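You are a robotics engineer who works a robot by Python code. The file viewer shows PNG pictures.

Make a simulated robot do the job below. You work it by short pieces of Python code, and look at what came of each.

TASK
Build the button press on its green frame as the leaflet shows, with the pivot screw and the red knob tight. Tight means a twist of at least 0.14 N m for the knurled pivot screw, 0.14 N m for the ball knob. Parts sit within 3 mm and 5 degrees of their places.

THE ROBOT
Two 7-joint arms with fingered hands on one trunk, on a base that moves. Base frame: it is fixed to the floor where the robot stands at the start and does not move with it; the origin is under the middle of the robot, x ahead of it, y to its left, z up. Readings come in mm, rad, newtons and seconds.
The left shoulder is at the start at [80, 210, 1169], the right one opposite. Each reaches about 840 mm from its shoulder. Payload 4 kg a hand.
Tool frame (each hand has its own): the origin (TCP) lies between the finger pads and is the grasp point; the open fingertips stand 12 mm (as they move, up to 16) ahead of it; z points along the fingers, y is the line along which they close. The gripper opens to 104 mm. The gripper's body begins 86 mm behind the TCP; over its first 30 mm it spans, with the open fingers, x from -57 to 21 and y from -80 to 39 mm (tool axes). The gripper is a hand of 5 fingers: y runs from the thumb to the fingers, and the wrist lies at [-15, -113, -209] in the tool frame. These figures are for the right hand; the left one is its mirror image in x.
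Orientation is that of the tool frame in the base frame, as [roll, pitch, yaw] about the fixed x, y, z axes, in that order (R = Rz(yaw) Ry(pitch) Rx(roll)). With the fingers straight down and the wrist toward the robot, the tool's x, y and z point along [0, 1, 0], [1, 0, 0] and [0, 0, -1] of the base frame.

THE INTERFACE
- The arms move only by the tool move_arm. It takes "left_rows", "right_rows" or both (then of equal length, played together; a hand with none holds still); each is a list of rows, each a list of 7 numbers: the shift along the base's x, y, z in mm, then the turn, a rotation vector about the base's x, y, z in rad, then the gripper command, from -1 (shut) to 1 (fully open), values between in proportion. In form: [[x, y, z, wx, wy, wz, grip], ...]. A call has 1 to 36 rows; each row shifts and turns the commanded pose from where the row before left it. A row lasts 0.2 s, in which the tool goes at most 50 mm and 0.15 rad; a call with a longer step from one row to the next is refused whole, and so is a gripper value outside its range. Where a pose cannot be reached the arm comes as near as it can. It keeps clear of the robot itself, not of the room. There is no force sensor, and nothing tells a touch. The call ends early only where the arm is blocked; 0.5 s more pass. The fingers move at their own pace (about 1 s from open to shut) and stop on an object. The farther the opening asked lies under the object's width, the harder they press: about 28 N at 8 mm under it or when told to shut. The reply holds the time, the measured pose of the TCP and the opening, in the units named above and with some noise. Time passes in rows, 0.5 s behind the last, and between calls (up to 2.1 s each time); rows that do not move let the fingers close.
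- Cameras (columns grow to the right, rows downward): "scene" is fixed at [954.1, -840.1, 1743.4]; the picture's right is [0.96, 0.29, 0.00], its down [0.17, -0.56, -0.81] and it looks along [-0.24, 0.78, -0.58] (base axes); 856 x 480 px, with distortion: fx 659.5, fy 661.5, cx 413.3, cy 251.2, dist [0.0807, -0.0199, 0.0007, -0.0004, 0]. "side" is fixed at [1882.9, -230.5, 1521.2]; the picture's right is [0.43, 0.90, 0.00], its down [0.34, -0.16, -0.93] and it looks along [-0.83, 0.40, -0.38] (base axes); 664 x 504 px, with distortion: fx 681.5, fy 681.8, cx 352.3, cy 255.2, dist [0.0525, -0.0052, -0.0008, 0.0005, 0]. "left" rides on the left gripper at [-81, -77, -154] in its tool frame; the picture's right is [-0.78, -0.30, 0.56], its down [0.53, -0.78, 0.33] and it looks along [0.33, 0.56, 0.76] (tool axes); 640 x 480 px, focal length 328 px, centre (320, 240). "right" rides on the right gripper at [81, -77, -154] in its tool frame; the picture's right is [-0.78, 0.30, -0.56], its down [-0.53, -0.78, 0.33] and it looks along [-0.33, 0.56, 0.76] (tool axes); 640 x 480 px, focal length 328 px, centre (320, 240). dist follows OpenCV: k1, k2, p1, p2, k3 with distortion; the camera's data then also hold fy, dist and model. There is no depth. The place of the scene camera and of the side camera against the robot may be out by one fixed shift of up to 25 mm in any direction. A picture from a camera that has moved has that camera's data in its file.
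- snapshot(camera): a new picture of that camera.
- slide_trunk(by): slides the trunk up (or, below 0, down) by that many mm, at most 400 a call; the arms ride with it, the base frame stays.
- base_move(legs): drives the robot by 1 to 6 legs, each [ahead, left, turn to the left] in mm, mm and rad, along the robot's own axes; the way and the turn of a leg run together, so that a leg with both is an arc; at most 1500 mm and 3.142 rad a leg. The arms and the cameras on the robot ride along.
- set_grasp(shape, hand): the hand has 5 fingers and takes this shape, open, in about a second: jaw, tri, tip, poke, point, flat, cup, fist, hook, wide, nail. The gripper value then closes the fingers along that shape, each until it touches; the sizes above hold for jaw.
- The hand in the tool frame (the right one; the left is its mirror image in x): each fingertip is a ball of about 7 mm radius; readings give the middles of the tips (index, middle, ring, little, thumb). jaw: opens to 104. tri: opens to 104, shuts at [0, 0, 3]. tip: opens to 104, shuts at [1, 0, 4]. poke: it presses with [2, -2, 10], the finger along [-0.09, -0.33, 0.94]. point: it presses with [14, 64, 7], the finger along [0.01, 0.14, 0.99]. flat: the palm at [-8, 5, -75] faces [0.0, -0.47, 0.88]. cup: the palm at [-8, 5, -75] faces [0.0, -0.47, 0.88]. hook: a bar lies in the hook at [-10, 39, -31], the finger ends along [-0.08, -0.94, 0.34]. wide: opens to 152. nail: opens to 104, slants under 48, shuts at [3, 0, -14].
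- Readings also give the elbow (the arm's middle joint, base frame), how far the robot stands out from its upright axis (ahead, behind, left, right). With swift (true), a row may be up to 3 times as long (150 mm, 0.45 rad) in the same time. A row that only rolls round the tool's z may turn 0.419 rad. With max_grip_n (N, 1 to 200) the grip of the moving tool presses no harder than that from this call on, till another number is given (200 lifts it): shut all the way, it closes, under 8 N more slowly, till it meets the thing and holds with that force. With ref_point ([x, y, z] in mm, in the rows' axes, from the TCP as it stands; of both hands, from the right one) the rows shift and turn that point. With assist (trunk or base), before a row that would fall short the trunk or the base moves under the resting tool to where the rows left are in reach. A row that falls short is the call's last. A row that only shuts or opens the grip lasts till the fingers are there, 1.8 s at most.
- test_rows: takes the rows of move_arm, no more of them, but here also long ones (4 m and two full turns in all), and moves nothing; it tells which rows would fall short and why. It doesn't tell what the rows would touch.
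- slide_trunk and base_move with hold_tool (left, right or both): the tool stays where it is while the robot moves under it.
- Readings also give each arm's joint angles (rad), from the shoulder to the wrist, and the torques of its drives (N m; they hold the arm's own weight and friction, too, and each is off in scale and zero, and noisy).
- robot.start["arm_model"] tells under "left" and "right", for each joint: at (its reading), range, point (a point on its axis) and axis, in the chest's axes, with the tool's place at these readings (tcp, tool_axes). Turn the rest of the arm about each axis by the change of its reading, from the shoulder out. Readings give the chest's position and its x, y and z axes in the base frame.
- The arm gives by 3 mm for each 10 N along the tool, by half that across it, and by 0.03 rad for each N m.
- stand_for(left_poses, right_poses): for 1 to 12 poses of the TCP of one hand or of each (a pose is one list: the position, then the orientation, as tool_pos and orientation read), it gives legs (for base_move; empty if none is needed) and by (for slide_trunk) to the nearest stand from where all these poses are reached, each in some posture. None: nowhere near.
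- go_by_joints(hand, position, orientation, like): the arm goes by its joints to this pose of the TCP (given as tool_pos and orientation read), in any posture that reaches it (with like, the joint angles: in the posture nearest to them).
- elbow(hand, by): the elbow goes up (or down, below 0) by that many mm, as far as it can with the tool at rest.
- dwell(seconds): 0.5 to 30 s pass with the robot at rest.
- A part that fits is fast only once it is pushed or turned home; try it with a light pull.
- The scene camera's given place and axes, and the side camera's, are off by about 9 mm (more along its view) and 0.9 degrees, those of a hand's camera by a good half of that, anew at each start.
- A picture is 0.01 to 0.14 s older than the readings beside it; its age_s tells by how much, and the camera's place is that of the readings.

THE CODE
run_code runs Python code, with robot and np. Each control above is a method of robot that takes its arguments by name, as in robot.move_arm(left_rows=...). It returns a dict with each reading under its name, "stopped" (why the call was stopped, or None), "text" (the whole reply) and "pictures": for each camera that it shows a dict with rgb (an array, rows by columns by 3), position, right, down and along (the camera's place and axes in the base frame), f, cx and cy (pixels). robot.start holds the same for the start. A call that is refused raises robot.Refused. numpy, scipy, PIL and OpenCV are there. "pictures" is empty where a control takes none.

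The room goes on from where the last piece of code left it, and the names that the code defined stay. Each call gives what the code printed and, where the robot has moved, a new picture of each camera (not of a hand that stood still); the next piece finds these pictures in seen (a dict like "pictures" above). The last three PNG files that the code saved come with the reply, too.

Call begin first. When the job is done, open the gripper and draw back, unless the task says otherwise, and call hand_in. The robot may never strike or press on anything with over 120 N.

Request:
begin()

```text
The code runs in /workdir/runs/start0.
time: 0.0
left_tool_pos: [552.4, 204.2, 1012.1]
left_orientation: [-3.14, 0.002, 1.572]
left_finger_gap: 103.9
left_shape: jaw
left_fingertips: [[-6.5, 57.7, 3.1], [11.5, 59.0, 3.5], [27.4, 60.5, -0.4], [42.5, 57.0, -19.4], [0.2, -58.7, 2.9]]
left_joint angles: [0.047, 0.855, -0.026, 1.73, 0.037, -1.936, 0.002]
left_joint torques: [0.34, 14.61, -0.38, 3.44, -0.01, 0.98, -0.02]
left_elbow: [291.0, 220.9, 955.0]
right_tool_pos: [462.2, -194.2, 965.8]
right_orientation: [-3.14, 0.0, 1.57]
right_finger_gap: 103.7
right_shape: jaw
right_fingertips: [[6.5, 58.3, 3.5], [-10.3, 59.5, 4.0], [-28.2, 58.7, -1.3], [-42.2, 56.9, -19.6], [-0.3, -59.5, 0.8]]
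right_joint angles: [-0.016, 0.55, 0.019, 2.093, -0.009, -1.995, -0.01]
right_joint torques: [-0.11, 12.09, 0.5, 1.98, 0.03, 0.83, -0.07]
right_elbow: [222.6, -207.5, 901.2]
trunk travel left (down, up): [-544.0, 296.0]
robot x, y, heading: [0.5, -2.6, -0.001]
stands out: [628.0, 270.0, 278.0, 276.0]
chest position: [2.5, 0.3, 1170.3]
chest axes: [[1.0, 0.0, -0.0027], [0.0, 1.0, 0.0], [0.0027, 0.0, 1.0]]
at 0 s; pictures: scene, right, left, side
```

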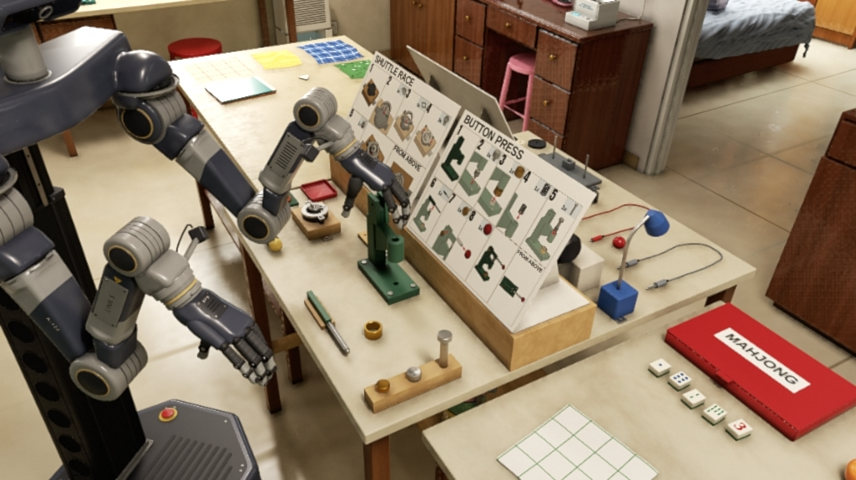

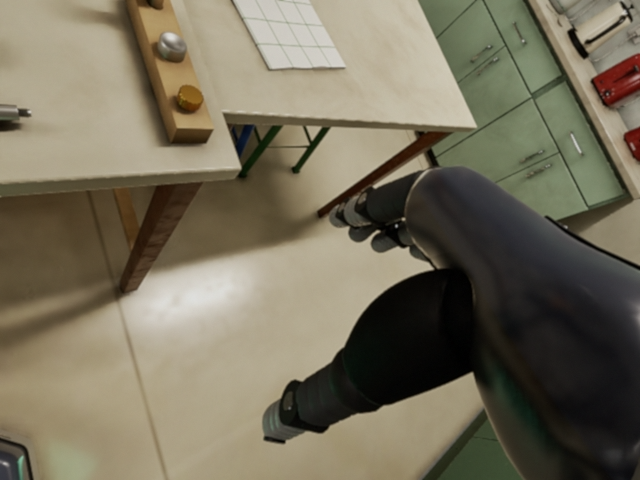

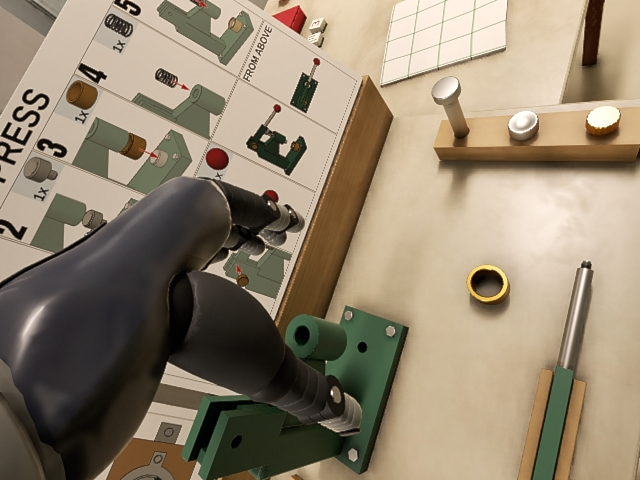

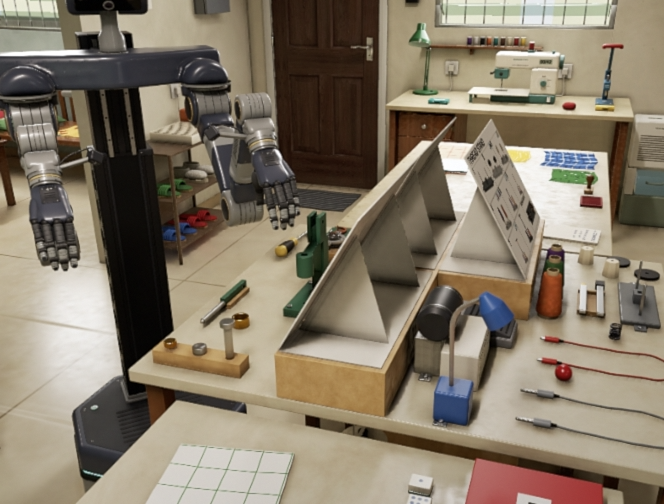

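```python
from PIL import Image
import cv2, json
def crop(rgb, box, s, name):
    x0,y0,x1,y1=box
    im=Image.fromarray(np.asarray(rgb)).crop(box).resize((int((x1-x0)*s),int((y1-y0)*s)),Image.LANCZOS)
    im.save(name)
P=robot.start['pictures']
print(robot.start.keys())
for k,v in P.items():
    print(k,{a:(b if a!='rgb' else b.shape) for a,b in v.items()})
print(robot.start['arm_model'])
crop(P['scene']['rgb'],(395,95,615,345),4.5,'a.png')
crop(P['scene']['rgb'],(250,160,480,430),4,'b.png')
crop(P['left']['rgb'],(0,0,400,330),3,'c.png')
```

```text
dict_keys(['stopped', 'text', 'time', 'left_tool_pos', 'left_orientation', 'left_finger_gap', 'left_shape', 'left_fingertips', 'left_joint angles', 'left_joint torques', 'left_elbow', 'right_tool_pos', 'right_orientation', 'right_finger_gap', 'right_shape', 'right_fingertips', 'right_joint angles', 'right_joint torques', 'right_elbow', 'trunk travel left (down, up)', 'robot x, y, heading', 'stands out', 'chest position', 'chest axes', 'pictures', 'arm_model'])
scene {'position': array([ 954.1, -840.1, 1743.4]), 'right': array([0.9562, 0.2929, 0.    ]), 'down': array([ 0.1701, -0.5555, -0.8139]), 'along': array([-0.2384,  0.7782, -0.581 ]), 'f': 659.5, 'cx': 413.3, 'cy': 251.2, 'fy': 661.5, 'dist': array([ 0.0807, -0.0199,  0.0007, -0.0004,  0.    ]), 'model': 'radial', 'age_s': 0.099, 'rgb': (480, 856, 3)}
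right {'position': array([ 385.4, -114.3, 1119.8]), 'right': array([ 0.2967, -0.7769,  0.5553]), 'down': array([-0.7774, -0.5343, -0.3319]), 'along': array([ 0.5545, -0.3332, -0.7626]), 'f': 328.2, 'cx': 320.0, 'cy': 240.0, 'age_s': 0.034, 'rgb': (480, 640, 3)}
left {'position': array([ 474.7,  121.6, 1165.1]), 'right': array([-0.2951, -0.777 , -0.5561]), 'down': array([-0.7784,  0.533 , -0.3316]), 'along': array([ 0.5541,  0.335 , -0.7621]), 'f': 328.2, 'cx': 320.0, 'cy': 240.0, 'age_s': 0.043, 'rgb': (480, 640, 3)}
side {'position': array([1882.9, -230.5, 1521.2]), 'right': array([0.4322, 0.9018, 0.    ]), 'down': array([ 0.3422, -0.164 , -0.9252]), 'along': array([-0.8343,  0.3999, -0.3794]), 'f': 681.5, 'cx': 352.3, 'cy': 255.2, 'fy': 681.8, 'dist': array([ 0.0525, -0.0052, -0.0008,  0.0005,  0.    ]), 'model': 'radial', 'age_s': 0.107, 'rgb': (504, 664, 3)}
{'left': {'at': [0.0466, 0.85504, -0.0267, 1.7291, 0.03578, -1.93609, 0.00192], 'range': [[-1.8675, 1.8675], [-1.15192, 2.16421], [-2.56563, 2.56563], [0.03491, 2.56563], [-2.86234, 2.86234], [-2.00713, 2.00713], [-3.00197, 3.00197]], 'point': [[76.7, 209.9, 70.3], [76.9, 209.9, 0.3], [144.9, 213.1, -58.6], [290.4, 220.4, -211.1], [324.1, 219.5, -118.9], [431.6, 219.2, 54.4], [474.0, 219.2, -1.3]], 'axis': [[-0.0027, 0.0, 1.0], [0.0466, -0.9989, 0.0001], [-0.7555, -0.0352, 0.6542], [0.0291, -0.9994, -0.0202], [-0.5272, 0.0018, -0.8497], [-0.0013, -1.0, -0.0013], [-0.6053, -0.0002, 0.796]], 'slides': [False, False, False, False, False, False, False], 'tcp': [546.0, 204.2, -154.3], 'tool_axes': [[-0.0001, 1.0, 0.0002], [1.0, 0.0001, 0.0044], [0.0044, 0.0002, -1.0]]}, 'right': {'at': [-0.01641, 0.54978, 0.02007, 2.09282, -0.00873, -1.99509, -0.01047], 'range': [[-1.8675, 1.8675], [-1.15192, 2.16421], [-2.56563, 2.56563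], [0.03491, 2.56563], [-2.86234, 2.86234], [-2.00713, 2.00713], [-3.00197, 3.00197]], 'point': [[76.7, -210.1, 70.3], [76.9, -210.1, 0.3], [124.1, -209.3, -76.3], [217.3, -207.4, -265.6], [245.4, -208.4, -171.6], [342.5, -210.3, 7.7], [384.9, -210.3, -48.0]], 'axis': [[0.0027, 0.0, -1.0], [0.0164, -0.9999, 0.0], [0.5247, 0.0086, -0.8512], [-0.0007, -0.9999, -0.0105], [0.4762, -0.0096, 0.8793], [-0.0084, -0.9999, -0.0064], [0.6053, 0.0, -0.796]], 'slides': [False, False, False, False, False, False, False], 'tcp': [456.9, -195.3, -201.0], 'tool_axes': [[0.0, 1.0, 0.0], [1.0, 0.0, 0.0043], [0.0043, 0.0, -1.0]]}}
at 0 s; pictures: a.png, b.png, c.png
```

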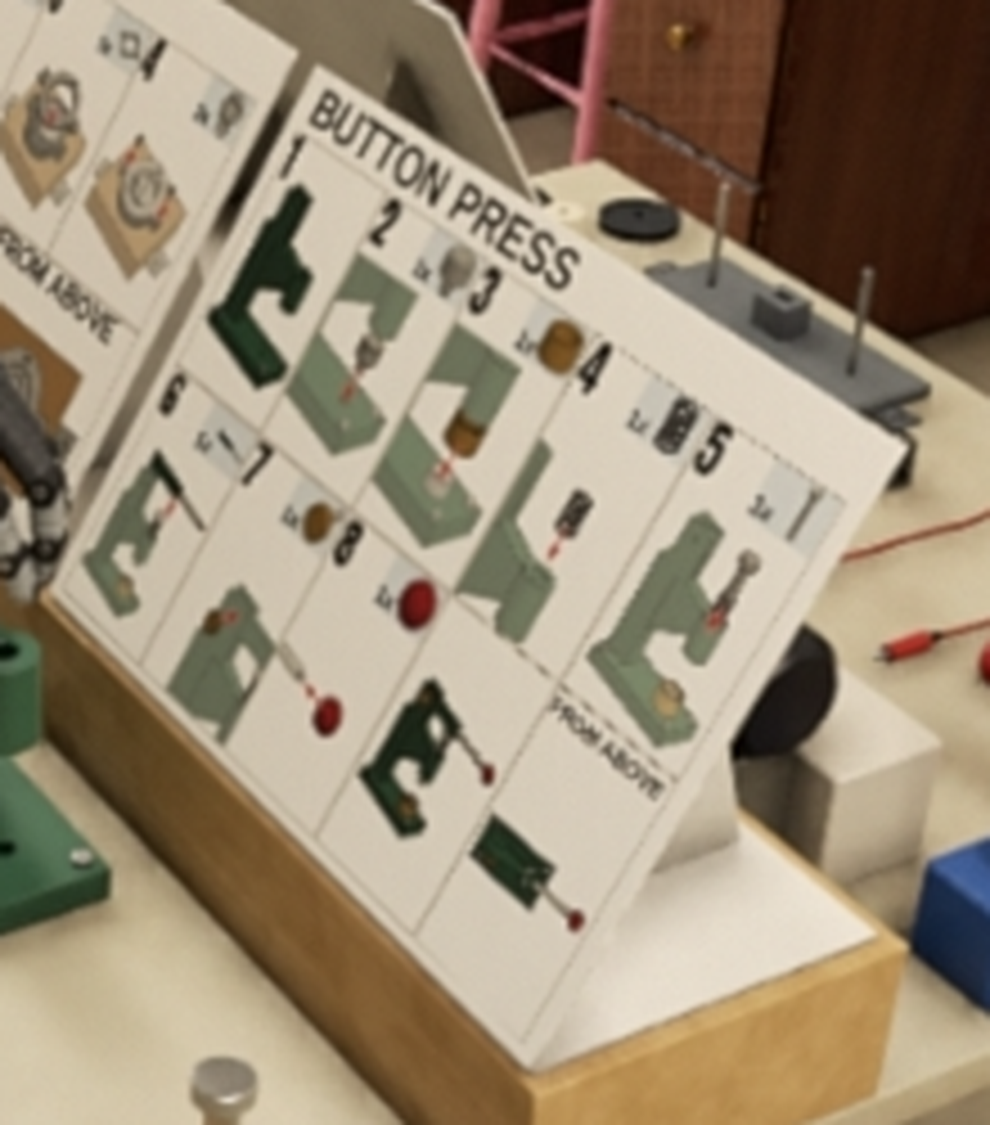

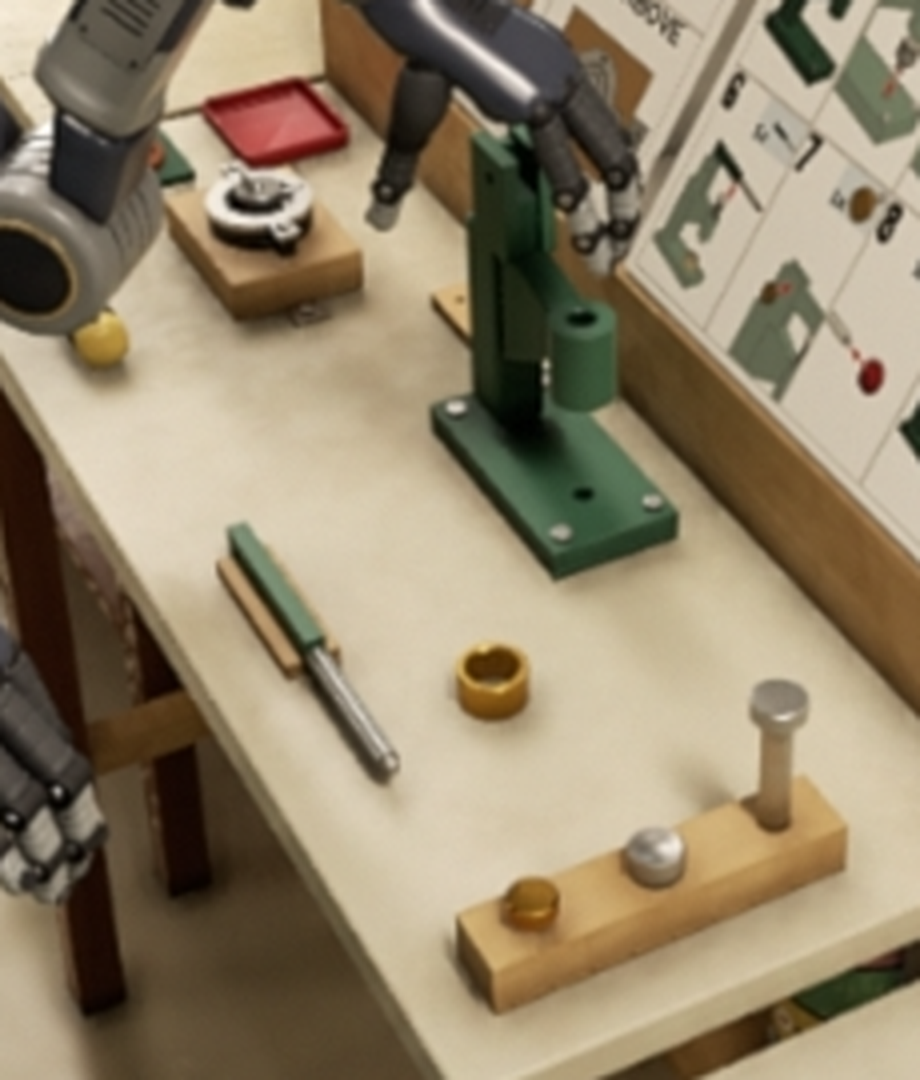

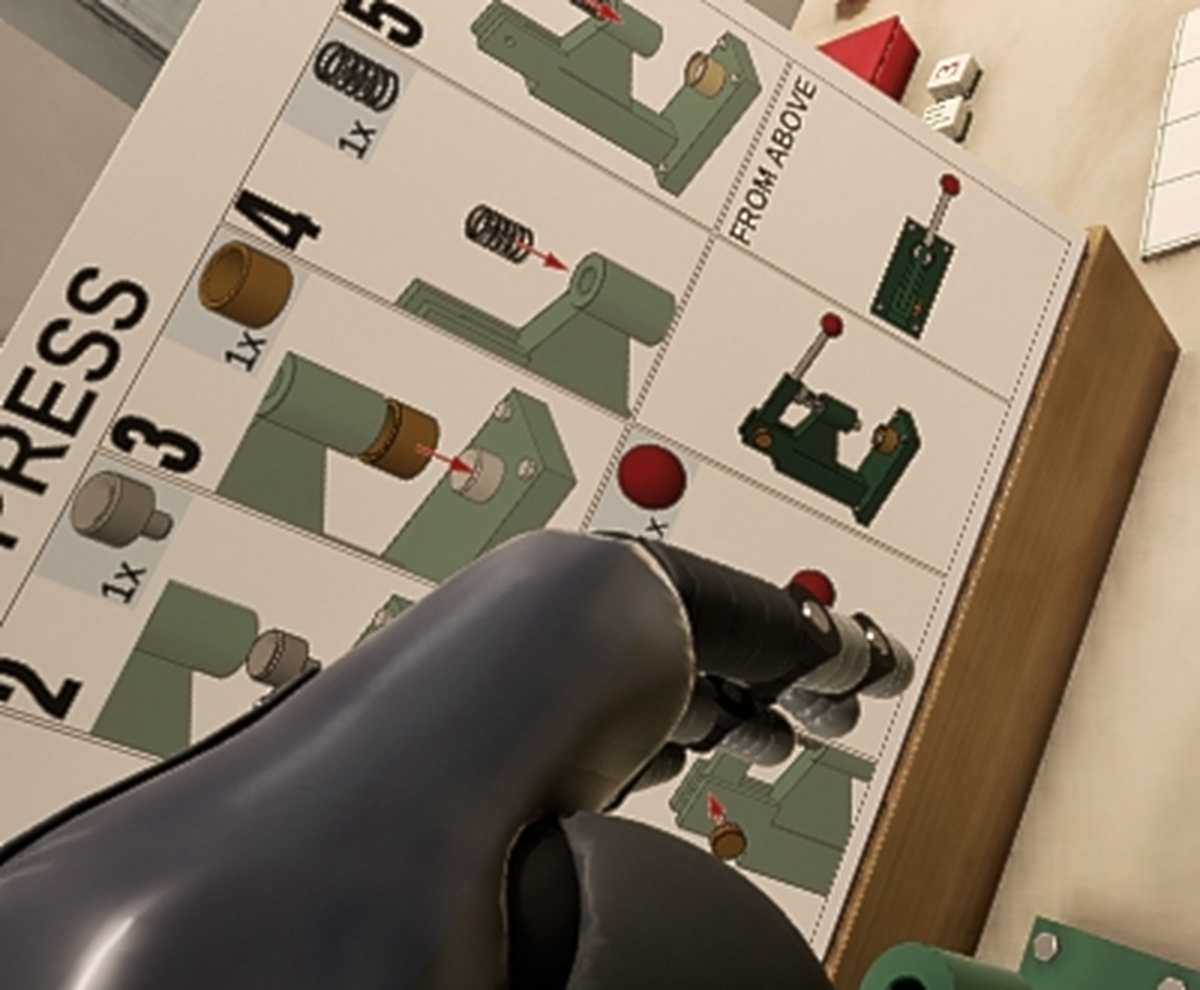

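```python
from scipy.spatial.transform import Rotation as Rot
def ray(p,u,v):
    fx=p['f']; fy=p.get('fy',fx)
    if 'dist' in p:
        K=np.array([[fx,0,p['cx']],[0,fy,p['cy']],[0,0,1]])
        x,y=cv2.undistortPoints(np.array([[[u,v]]],float),K,np.array(p['dist'])).ravel()
    else:
        x=(u-p['cx'])/fx; y=(v-p['cy'])/fy
    d=np.array(p['along'])+x*np.array(p['right'])+y*np.array(p['down'])
    return np.array(p['position'],float),d/np.linalg.norm(d)
def proj(p,X):
    X=np.asarray(X,float)-np.array(p['position'])
    x=X@np.array(p['right']);y=X@np.array(p['down']);z=X@np.array(p['along'])
    x=x/z;y=y/z
    if 'dist' in p:
        k1,k2,p1,p2,k3=p['dist'];r2=x*x+y*y;f=1+k1*r2+k2*r2*r2+k3*r2**3
        x,y=x*f+2*p1*x*y+p2*(r2+2*x*x),y*f+p1*(r2+2*y*y)+2*p2*x*y
    return np.stack([p['cx']+p['f']*x,p['cy']+p.get('fy',p['f'])*y],-1)
def tri(*obs):
    A=np.zeros((3,3));b=np.zeros(3)
    for p,u,v in obs:
        o,d=ray(p,u,v);M=np.eye(3)-np.outer(d,d);A+=M;b+=M@o
    X=np.linalg.solve(A,b)
    return X.round(1),[ (proj(p,X)-[u,v]).round(1).tolist() for p,u,v in obs]
def onz(p,u,v,z):
    o,d=ray(p,u,v);return (o+d*(z-o[2])/d[2]).round(1)
S,L,R_,D=P['scene'],P['left'],P['right'],P['side']
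print('collar',tri((S,373,326),(L,488,283),(D,241,317)))
print('screw',tri((S,383,384),(L,602,119),(D,170,342),(R_,190,96)))
print('die',tri((S,414,372),(L,523,123),(D,200,347),(R_,172,44)))
print('ram top',tri((S,445,334),(L,446,88),(D,227,322)))
print('hole base',tri((S,396,283),(L,362,347)))
print('guide top',tri((S,396,239),(L,302,335),(D,304,254)))
print('lever tip',tri((S,347,352),(L,586,263),(D,203,322),(R_,30,113)))
print('table corner',tri((S,365,441),(R_,240,170),(D,128,368)))
print('red ball',tri((S,619,242),(D,563,373)))
crop(D['rgb'],(120,190,400,400),4,'a.png')
crop(S['rgb'],(540,130,760,330),4,'b.png')
crop(D['rgb'],(420,150,664,440),4,'c.png')
```

```text
collar (array([570.2, 124. , 820.6]), [[-0.3, -2.6], [-0.4, -0.3], [-1.2, 2.2]])
screw (array([648.3, -40.3, 837.3]), [[-1.2, -1.7], [6.9, -5.8], [0.9, 2.9], [-3.0, -2.4]])
die (array([693.1,   6.2, 836.8]), [[-1.6, -2.0], [2.1, -4.1], [-0.3, 3.2], [-3.1, -2.7]])
ram top (array([736.8,  53.7, 902.5]), [[-2.9, -1.9], [-2.4, -3.8], [0.2, 3.2]])
hole base (array([572.1, 273.5, 815.2]), [[0.1, -0.0], [0.2, 0.1]])
guide top (array([571.7, 272.9, 941.2]), [[-1.1, -1.9], [-7.8, -0.3], [-2.4, 3.6]])
lever tip (array([546.8,  44. , 813.4]), [[1.2, -2.4], [7.0, -0.7], [-1.7, 3.1], [-7.6, -4.6]])
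table corner (array([ 643.1, -128.9,  793.9]), [[-1.9, -6.3], [2.9, 0.2], [-1.2, 5.0]])
red ball (array([1044.2,  612.2,  810.2]), [[0.1, -3.7], [-2.0, 4.3]])
at 0 s; pictures: a.png, b.png, c.png
```

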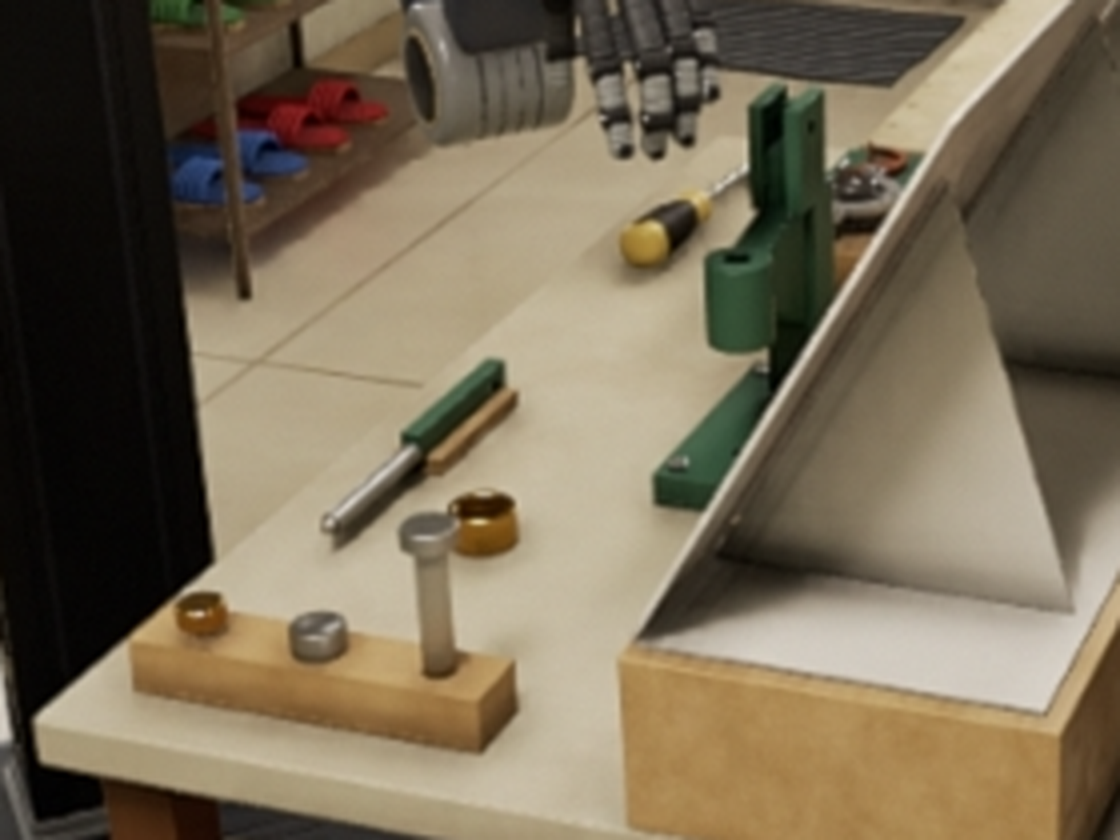

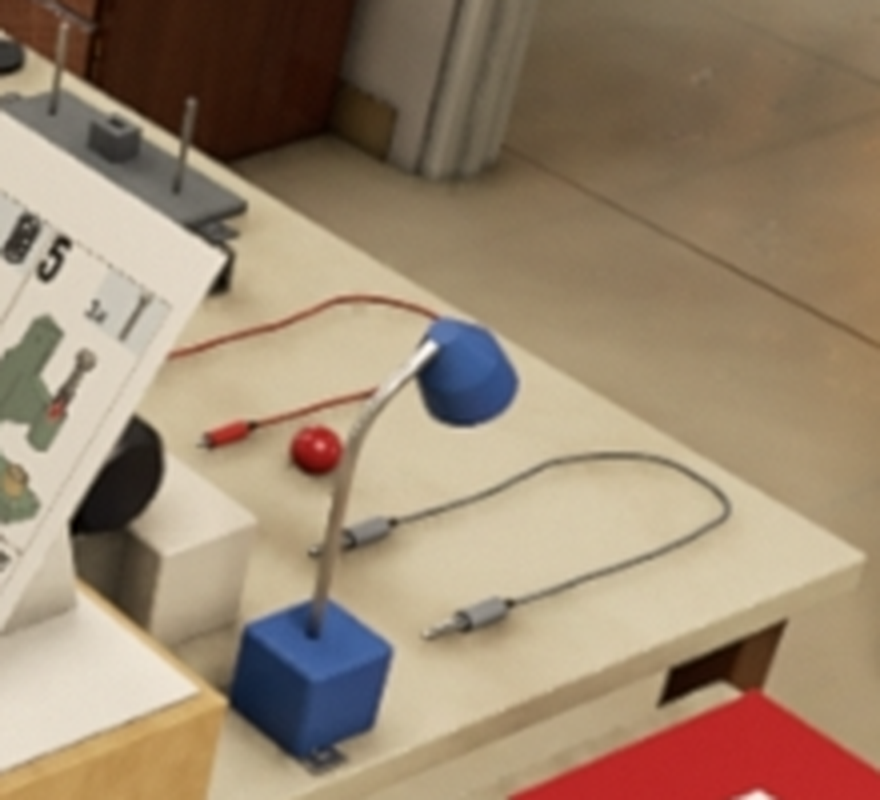

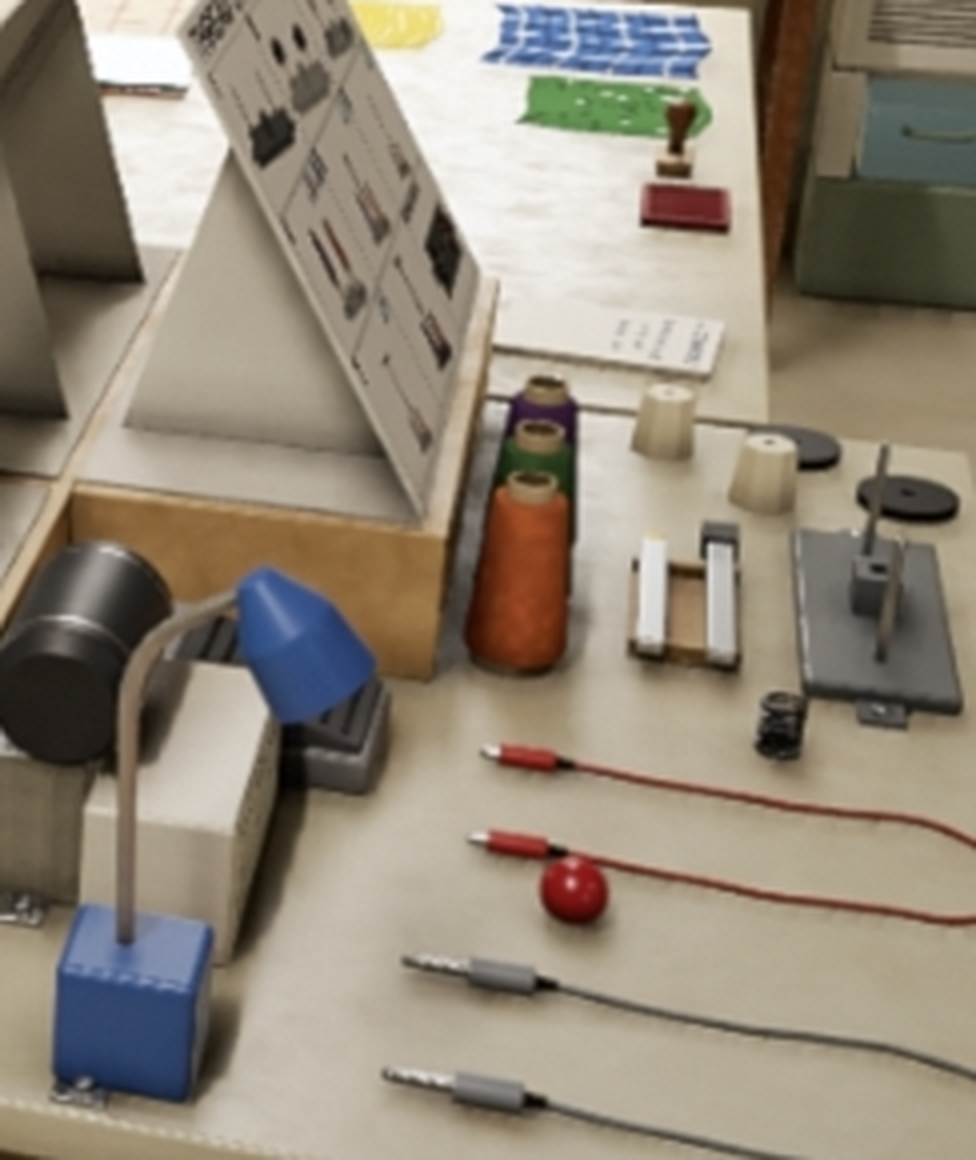

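```python
ZT=795
for n,(u,v) in dict(c_near_right=(365,441),c_far_right=(755,267),near_left_end=(170,62),far_left_end=(347,36),mah_nl=(423,431),mah_fl=(722,296),mah_edge=(440,480),mah_far_edge=(856,381),near_edge_mid=(262,275),joint=(330,180),box_nr=(510,371),box_fr=(592,340),far_edge=(600,175)).items():
    print(n,onz(S,u,v,ZT))
for n,(u,v) in dict(c_near_right=(128,368),cloth_far_r=(607,153),cloth_r=(612,256),tab_far_l=(662,263),spring=(615,338),ball=(563,378),mah_nl=(175,401),mah_edge=(80,504),near_edge=(270,255)).items():
    print('side',n,onz(D,u,v,ZT))
for n,(u,v) in dict(c=(240,170),mah_nl=(222,112),mah_nr=(476,127),mah_r=(421,0)).items():
    print('right',n,onz(R_,u,v,ZT))
for n,(u,v) in dict(desk_corner=(597,173),door_jamb=(657,174),cab_r=(768,298),cab_r2=(856,345),stool_pink=(510,125),desk_l=(395,55),redstool=(195,110),aircool=(305,42),bed=(690,85),wall2=(640,165)).items():
    print('floor',n,onz(S,u,v,0))
for n,(u,v) in dict(base=(100,480),shoe=(185,263),door_l=(275,180),door_r=(380,190),cooler=(625,222),sew_leg=(392,190)).items():
    print('floor side',n,onz(D,u,v,0))
for n,(u,v) in dict(cab1=(440,165),cab2=(560,215),cab3=(620,200),cab4=(430,475)).items():
    print('floor right',n,onz(R_,u,v,0))
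print(tri((S,595,197),(D,615,331)))
# top view
def topview(p,z,x0,x1,y0,y1,res):
    xs=np.arange(x1,x0,-res);ys=np.arange(y1,y0,-res)
    X,Y=np.meshgrid(xs,ys,indexing='ij');Pn=np.stack([X,Y,np.full(X.shape,z)],-1)
    dep=(Pn-np.array(p['position']))@np.array(p['along'])
    uv=proj(p,Pn).astype(np.float32)
    im=cv2.remap(np.asarray(p['rgb']),uv[...,0],uv[...,1],cv2.INTER_CUBIC)
    rel=Pn-np.array(p['position']);r=np.hypot(rel@np.array(p['right']),rel@np.array(p['down']))/np.maximum(dep,1e-3)
    im[(dep<=0)|(r>1.4)]=0
    return im
Image.fromarray(topview(S,ZT,-1500,2500,-1500,3000,4)).save('a.png')
Image.fromarray(topview(S,0,-2500,3500,-1500,5000,6)).save('b.png')
```

```text
c_near_right [ 651.4 -141.5  795. ]
c_far_right [1352.1  605.1  795. ]
near_left_end [-753.6 1393.1  795. ]
far_left_end [-203.2 1924.7  795. ]
mah_nl [742.8 -91.1 795. ]
mah_fl [1272.8  468.3  795. ]
mah_edge [ 797.7 -178.5  795. ]
mah_far_edge [1490.1  273.2  795. ]
near_edge_mid [253.5 234.7 795. ]
joint [229.3 699.  795. ]
box_nr [865.3  99.3 795. ]
box_fr [1011.3  237.   795. ]
far_edge [975.5 956.5 795. ]
side c_near_right [ 627. -124.  795.]
side cloth_far_r [-292.4 2044.5  795. ]
side cloth_r [ 603.6 1182.7  795. ]
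side tab_far_l [ 698.5 1265.3  795. ]
side spring [954.1 841.6 795. ]
side ball [1029.8  632.2  795. ]
side mah_nl [782.4 -64.7 795. ]
side mah_edge [ 984.8 -245.6  795. ]
side near_edge [184.8 327.1 795. ]
right c [ 639.8 -126.   795. ]
right mah_nl [698.1 -70.7 795. ]
right mah_nr [1199.3 -552.4  795. ]
right mah_r [1515.5 -283.3  795. ]
floor desk_corner [ 976.4 2480.6    0. ]
floor door_jamb [1281.7 2559.1    0. ]
floor cab_r [1712.5 1606.1    0. ]
floor cab_r2 [1979.5 1406.8    0. ]
floor stool_pink [ 418.1 2948.7    0. ]
floor desk_l [-655.1 3932.8    0. ]
floor redstool [-1547.2  2566.8     0. ]
floor aircool [-1438.   3998.7     0. ]
floor bed [1478.  3917.5    0. ]
floor wall2 [1192.8 2638.8    0. ]
floor side base [ -84.4 -194.3    0. ]
floor side shoe [-1768.7   460.9     0. ]
floor side door_l [-3165.3  1500.6     0. ]
floor side door_r [-2557.6  2133.3     0. ]
floor side cooler [-1203.4  3246.9     0. ]
floor side sew_leg [-2517.7  2216.1     0. ]
floor right cab1 [ 2331.4 -1260.6     0. ]
floor right cab2 [ 3193.6 -3023.7     0. ]
floor right cab3 [ 5189.2 -5219.7     0. ]
floor right cab4 [  519.2 -1457.      0. ]
(array([970.6, 814.7, 814.4]), [[0.4, -4.3], [-2.3, 5.0]])
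at 0 s; pictures: a.png, b.png
```

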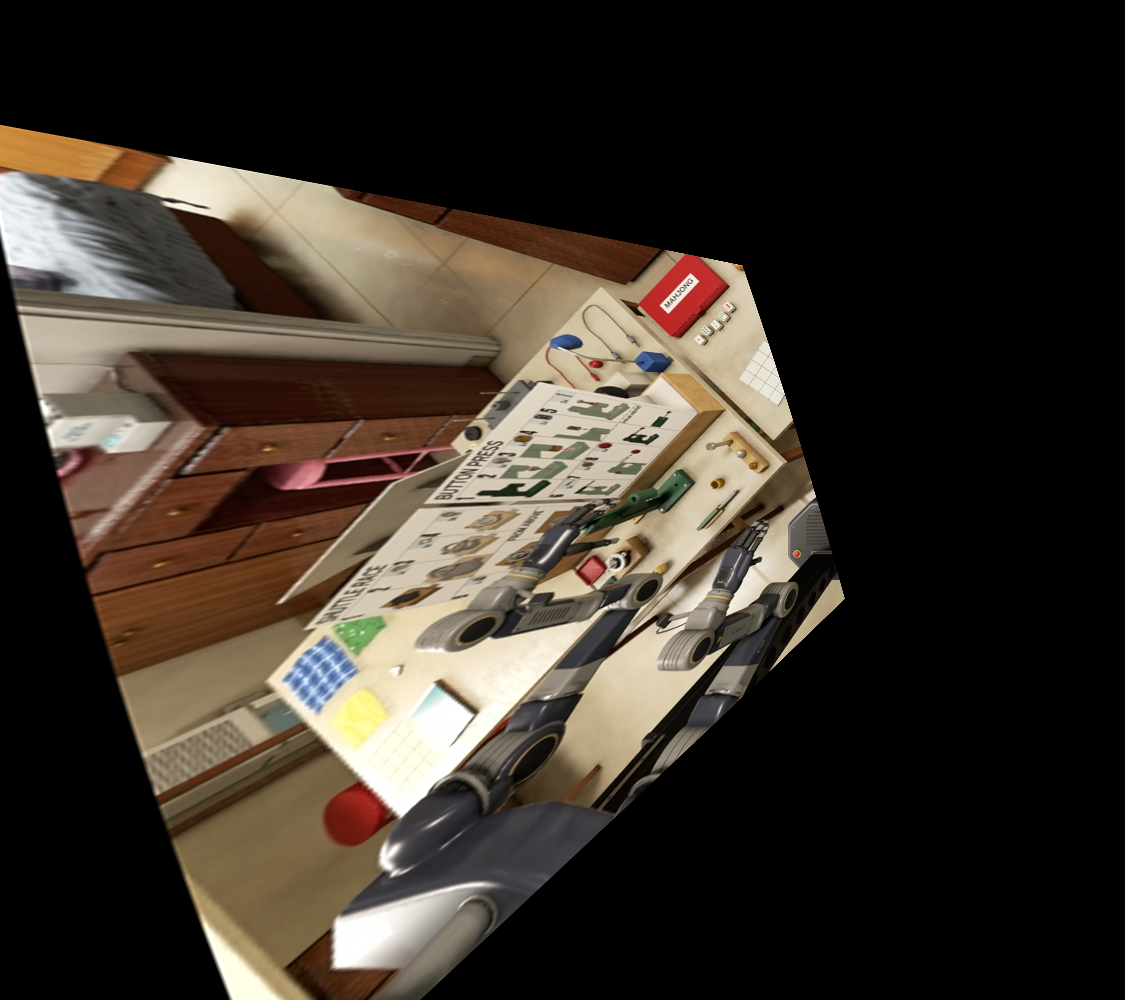

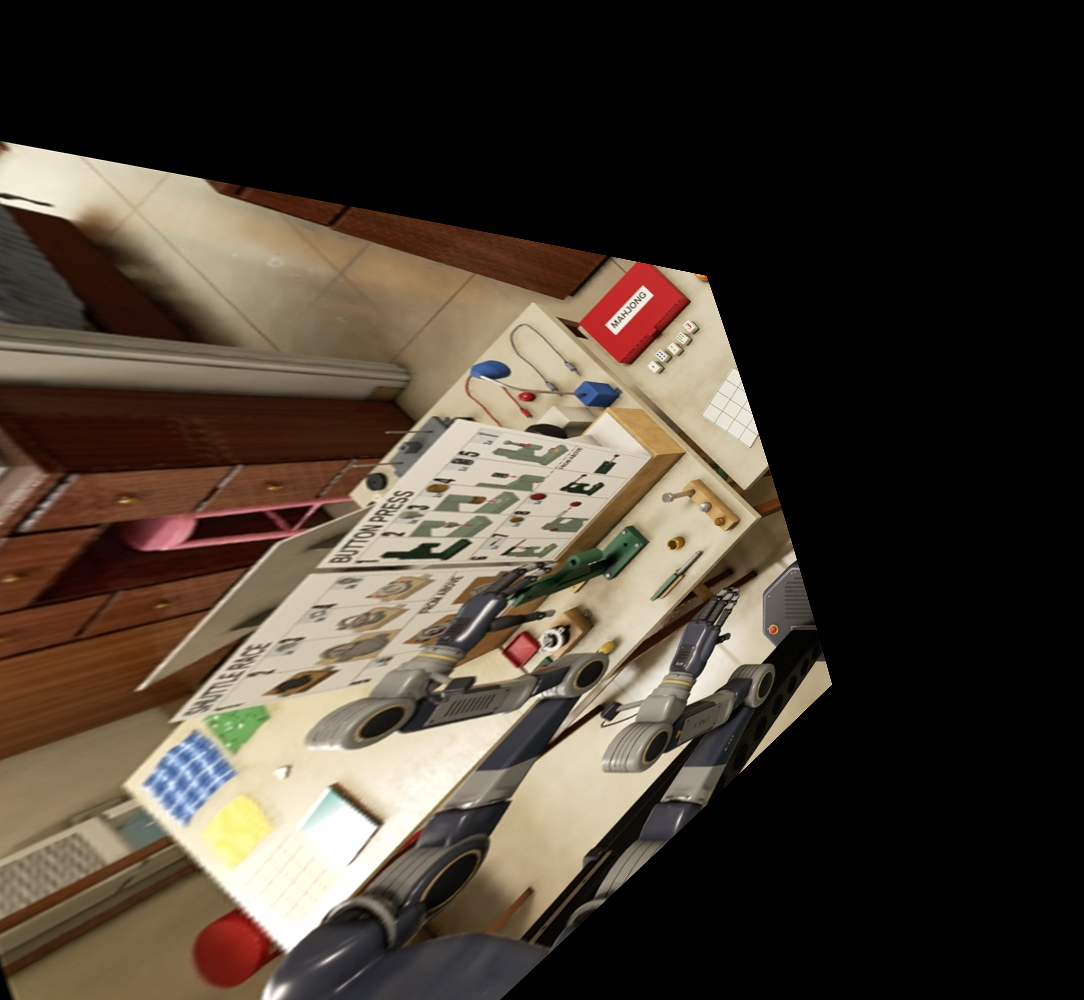

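```python
import time
TH=np.radians(46.7)
RT=Rot.from_euler('z',TH).as_matrix()   # table->base
def T2B(v): return RT@np.asarray(v,float)
def B2T(v): return RT.T@np.asarray(v,float)
st=dict(robot.start)
G={'left':1.0,'right':1.0}
def upd(r):
    global st
    for k,v in r.items():
        if k!='pictures': st[k]=v
    if r.get('stopped'): print('STOPPED:',r['stopped'])
    return r
def pose(h):
    return np.array(st[h+'_tool_pos'],float),Rot.from_euler('xyz',st[h+'_orientation']).as_matrix()
def mkrows(p0,R0,p1,R1,g,v=40,w=0.13,n=None):
    dp=np.asarray(p1,float)-p0; rv=Rot.from_matrix(R1@R0.T).as_rotvec()
    if n is None: n=max(1,int(np.ceil(max(np.linalg.norm(dp)/v,np.linalg.norm(rv)/w))))
    return [list(map(float,np.r_[dp/n,rv/n,g]))]*n
def play(h,rows,**kw):
    r=None
    for i in range(0,len(rows),36):
        r=upd(robot.move_arm(**{h+'_rows':rows[i:i+36]},**kw))
        if r.get('stopped'): break
    G[h]=rows[-1][6]
    return r
def goB(h,p=None,R=None,g=None,v=40,w=0.13,**kw):
    p0,R0=pose(h)
    if p is None:p=p0
    if R is None:R=R0
    if g is None:g=G[h]
    return play(h,mkrows(p0,R0,p,R,g,v,w),**kw)
def show(h):
    p,R=pose(h);print(h,'T pos',B2T(p).round(1),'z',B2T(R[:,2]).round(3),'y',B2T(R[:,1]).round(3),'gap',st[h+'_finger_gap'],'q',st[h+'_joint angles'])
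def base():
    x,y,hd=st['robot x, y, heading'];print('base T',B2T([x,y,0])[:2].round(0),'hd',round(np.degrees(hd-TH),1),'out',st['stands out'],'chest z',st['chest position'][2])
print('frame top',tri((S,375,194),(D,316,213),(L,205,425)))
print('leaflet top r',tri((S,596,192),(D,361,263)))
r=upd(robot.slide_trunk(by=120))
r=goB('left',pose('left')[0]+[-120,0,0])
print(r['text'])
```

```text
frame top (array([ 517. ,  322.2, 1012.2]), [[2.6, -0.5], [-4.0, 3.9], [-17.0, 12.5]])
leaflet top r (array([ 970. ,  233. , 1113.6]), [[-0.1, 14.3], [5.8, -14.8]])
time: 3.6
left_tool_pos: [430.0, 207.2, 1132.5]
left_orientation: [3.137, -0.001, 1.571]
left_finger_gap: 103.9
left_shape: jaw
left_fingertips: [[-6.5, 57.7, 3.1], [11.5, 59.0, 3.5], [27.4, 60.5, -0.4], [42.5, 57.0, -19.4], [0.2, -58.7, 2.9]]
left_joint angles: [0.791, 0.956, -0.841, 2.187, 0.705, -2.012, 0.639]
left_joint torques: [-0.15, 11.58, 2.4, 1.21, -0.43, 0.9, -0.06]
left_elbow: [236.5, 389.5, 1103.9]
right_tool_pos: [460.3, -193.9, 1086.5]
right_orientation: [-3.14, 0.0, 1.57]
right_finger_gap: 103.7
right_shape: jaw
right_fingertips: [[6.5, 58.3, 3.5], [-10.3, 59.5, 4.0], [-28.2, 58.7, -1.3], [-42.2, 56.9, -19.6], [-0.3, -59.5, 0.8]]
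right_joint angles: [-0.017, 0.55, 0.023, 2.091, -0.009, -1.995, -0.012]
right_joint torques: [0.15, 12.59, 0.11, 2.16, 0.0, 0.94, -0.06]
right_elbow: [220.5, -208.1, 1024.4]
left joints allow a turn about the tool's z of: [3.142, -1.222]
trunk travel left (down, up): [-664.0, 176.0]
robot x, y, heading: [0.5, -2.6, -0.001]
stands out: [537.0, 270.0, 463.0, 274.0]
chest position: [1.1, 1.2, 1289.6]
chest axes: [[1.0, 0.0, -0.0014], [0.0, 1.0, -0.001], [0.0014, 0.001, 1.0]]
at 4 s; pictures: scene, right, left, side
```

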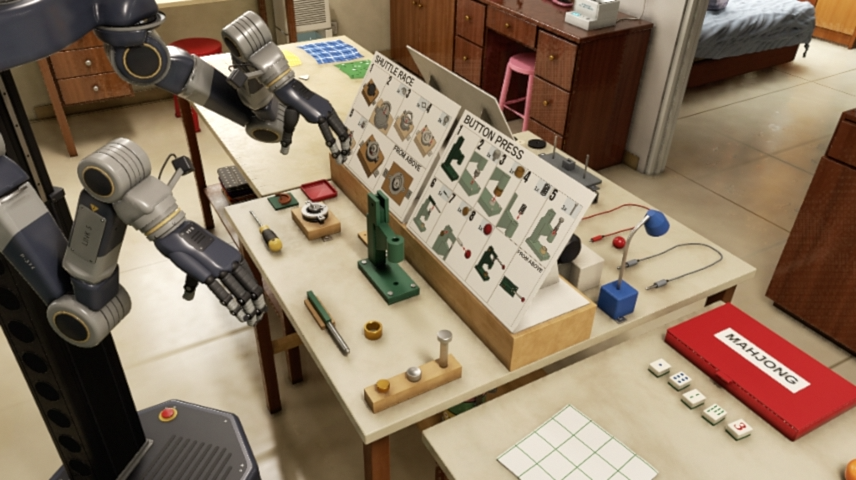

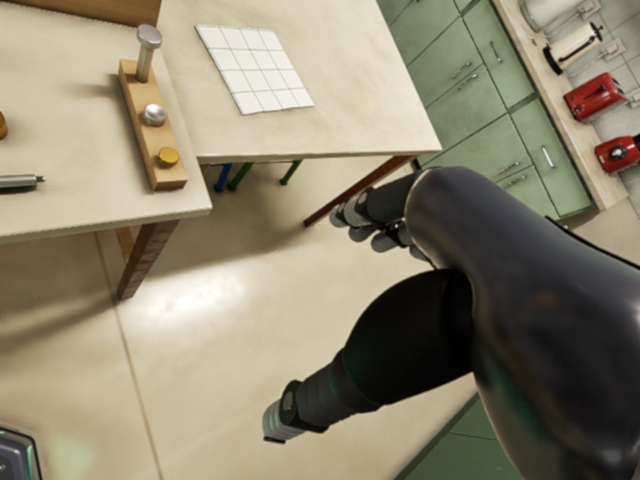

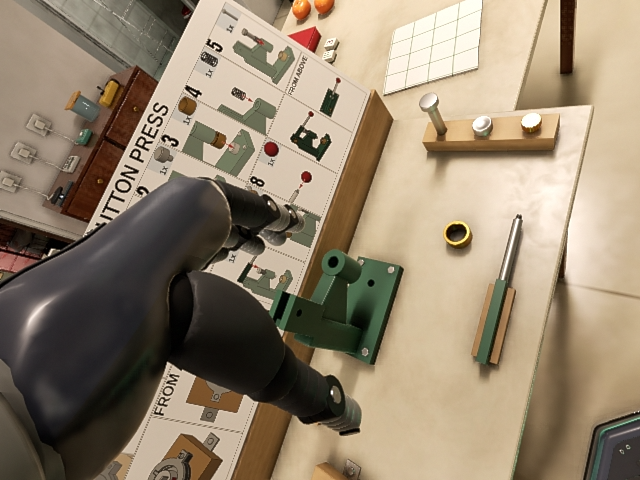

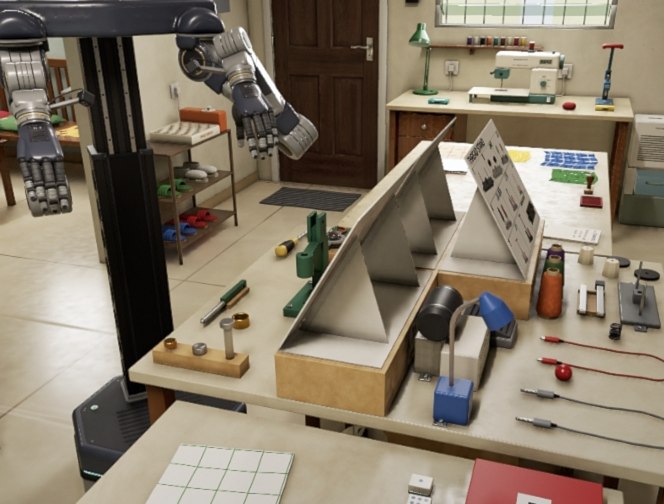

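```python
AM=robot.start['arm_model']
def fk_chest(h,q,allp=False):
    m=AM[h];Rm=np.eye(3);t=np.zeros(3);pts=[];axs=[]
    for i in range(7):
        a=np.array(m['axis'][i],float);a/=np.linalg.norm(a);p=np.array(m['point'][i],float)
        pts.append(Rm@p+t);axs.append(Rm@a)
        Ri=Rot.from_rotvec(a*(q[i]-m['at'][i])).as_matrix()
        t=t+Rm@(p-Ri@p);Rm=Rm@Ri
    P=Rm@np.array(m['tcp'])+t;R=Rm@np.array(m['tool_axes']).T
    return (P,R,np.array(pts),np.array(axs)) if allp else (P,R)
def chest():
    return np.array(st['chest position'],float),np.array(st['chest axes'],float).T
def fk(h,q,ch=None):
    c,C=ch or chest();P,R,pts,axs=fk_chest(h,q,True);return c+C@P,C@R,pts@C.T+c
def ik(h,p,R,q0,ch=None,marg=0.05,it=100):
    c,C=ch or chest();pc=C.T@(np.asarray(p)-c);Rc=C.T@R
    rg=np.array(AM[h]['range']);lo=rg[:,0]+marg;hi=rg[:,1]-marg;q=np.clip(np.array(q0,float),lo,hi)
    for k in range(it):
        P,Rm,pts,axs=fk_chest(h,q,True)
        e=np.r_[(pc-P)/300,Rot.from_matrix(Rc@Rm.T).as_rotvec()]
        if np.linalg.norm(e)<1e-4:break
        J=np.vstack([np.cross(axs,P-pts).T/300,axs.T])
        act=np.ones(7)
        for _ in range(3):
            Ja=J*act;dq=Ja.T@np.linalg.solve(Ja@Ja.T+1e-3*np.eye(6),e)
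            bad=((q<=lo+1e-9)&(dq<0))|((q>=hi-1e-9)&(dq>0))
            if not bad.any():break
            act[bad]=0
        s=max(1,np.abs(dq).max()/0.3);q=np.clip(q+dq/s,lo,hi)
    return q,np.linalg.norm(e)
for h in ('left','right'):
    P_,Rr,pts=fk(h,st[h+'_joint angles']);print(P_.round(1),pose(h)[0],Rot.from_matrix(Rr@pose(h)[1].T).as_rotvec().round(3))
r=upd(robot.base_move(legs=[[0,0,float(TH)]]))
base();show('left');show('right')
```

```text
[ 426.5  207.3 1133.8] [ 430.   207.2 1132.5] [ 0.    -0.     0.002]
[ 457.9 -194.8 1087.8] [ 460.3 -193.9 1086.5] [-0.001 -0.003 -0.   ]
base T [-2.  2.] hd -0.1 out [538.0, 270.0, 462.0, 276.0] chest z 1289.8
left T pos [ 431.   205.  1132.8] z [-0.002  0.002 -1.   ] y [ 1.    -0.004 -0.002] gap 103.9 q [0.789, 0.956, -0.836, 2.187, 0.709, -2.016, 0.637]
right T pos [ 460.8 -196.8 1085.2] z [-0.003  0.    -1.   ] y [ 1.    -0.004 -0.003] gap 103.7 q [-0.017, 0.55, 0.023, 2.091, -0.009, -1.995, -0.012]
at 6 s; pictures: scene, right, left, side
```

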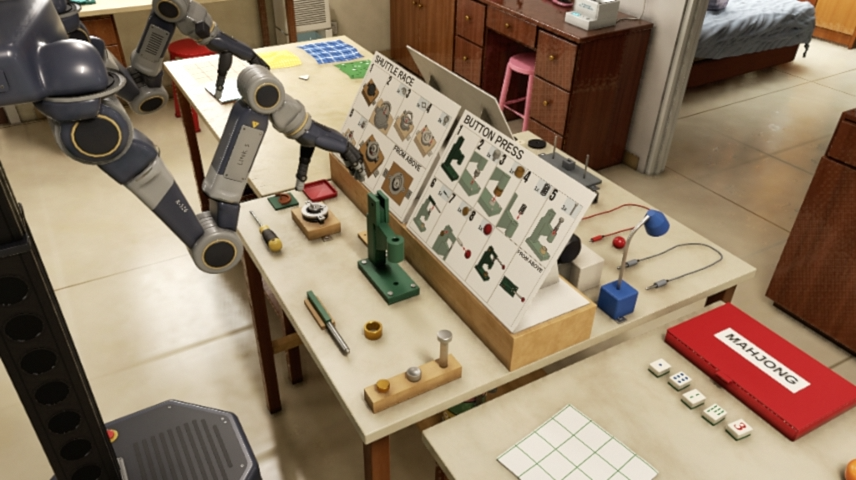

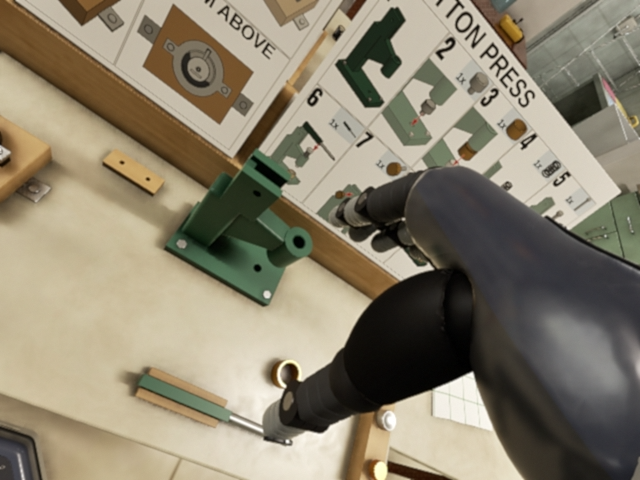

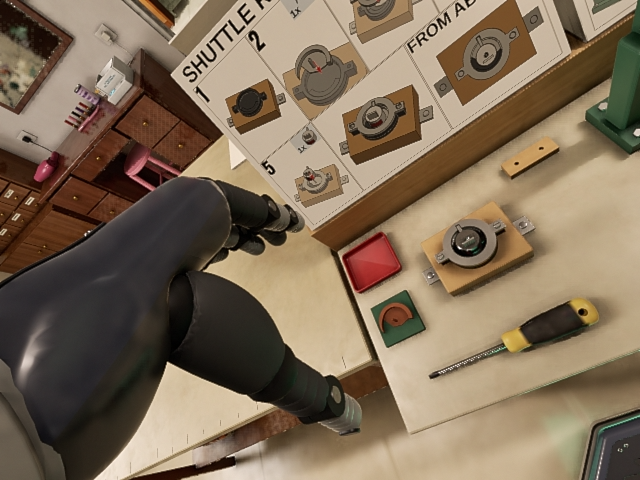

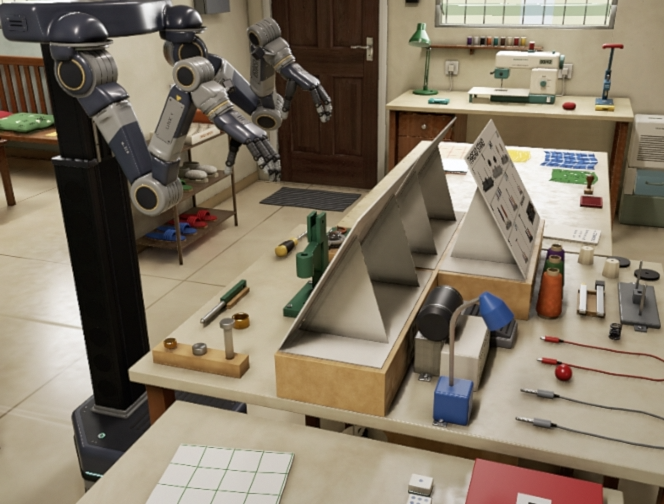

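```python
PIC={}
PIC['r1']=seen['right'];PIC['l1']=seen['left'];PIC['s1']=seen['scene'];PIC['d1']=seen['side']
def triT(*o):
    X,e=tri(*o);return B2T(X).round(1),e
print('bl',triT((PIC['r1'],243,167),(S,406,226)))
print('tr',triT((PIC['r1'],621,194),(S,596,192)))
print('br',triT((L,361,78),(S,512,331)))
def RTool(z,y):
    z=np.array(z,float);z/=np.linalg.norm(z);y=np.array(y,float);y-=z*(y@z);y/=np.linalg.norm(y)
    return RT@np.c_[np.cross(y,z),y,z]
def goT(h,p=None,R=None,**kw):
    return goB(h,None if p is None else T2B(p),R,**kw)
def snap(c,name=None):
    r=robot.snapshot(camera=c);upd(r);p=r['pictures'][c]
    if name:PIC[name]=p
    return p
RD=RTool([0,0,-1],[1,0,0])
r=goT('right',[580,-350,1085],RD)
show('right');print(r['pictures'].keys())
```

```text
bl (array([ 670.8, -131.5,  886.6]), [[0.6, -1.0], [-0.4, 0.5]])
tr (array([ 813.6, -559. , 1150.8]), [[3.1, -2.8], [-0.8, 2.6]])
br (array([ 670.1, -547.1,  883.9]), [[-1.9, -0.5], [-0.9, 1.1]])
right T pos [ 580.8 -352.  1084.6] z [-0.006  0.001 -1.   ] y [ 1.    -0.001 -0.006] gap 103.6 q [0.281, 0.852, 0.15, 1.482, 0.136, -1.73, -0.353]
dict_keys([])
at 8 s; pictures: scene, right, side
```

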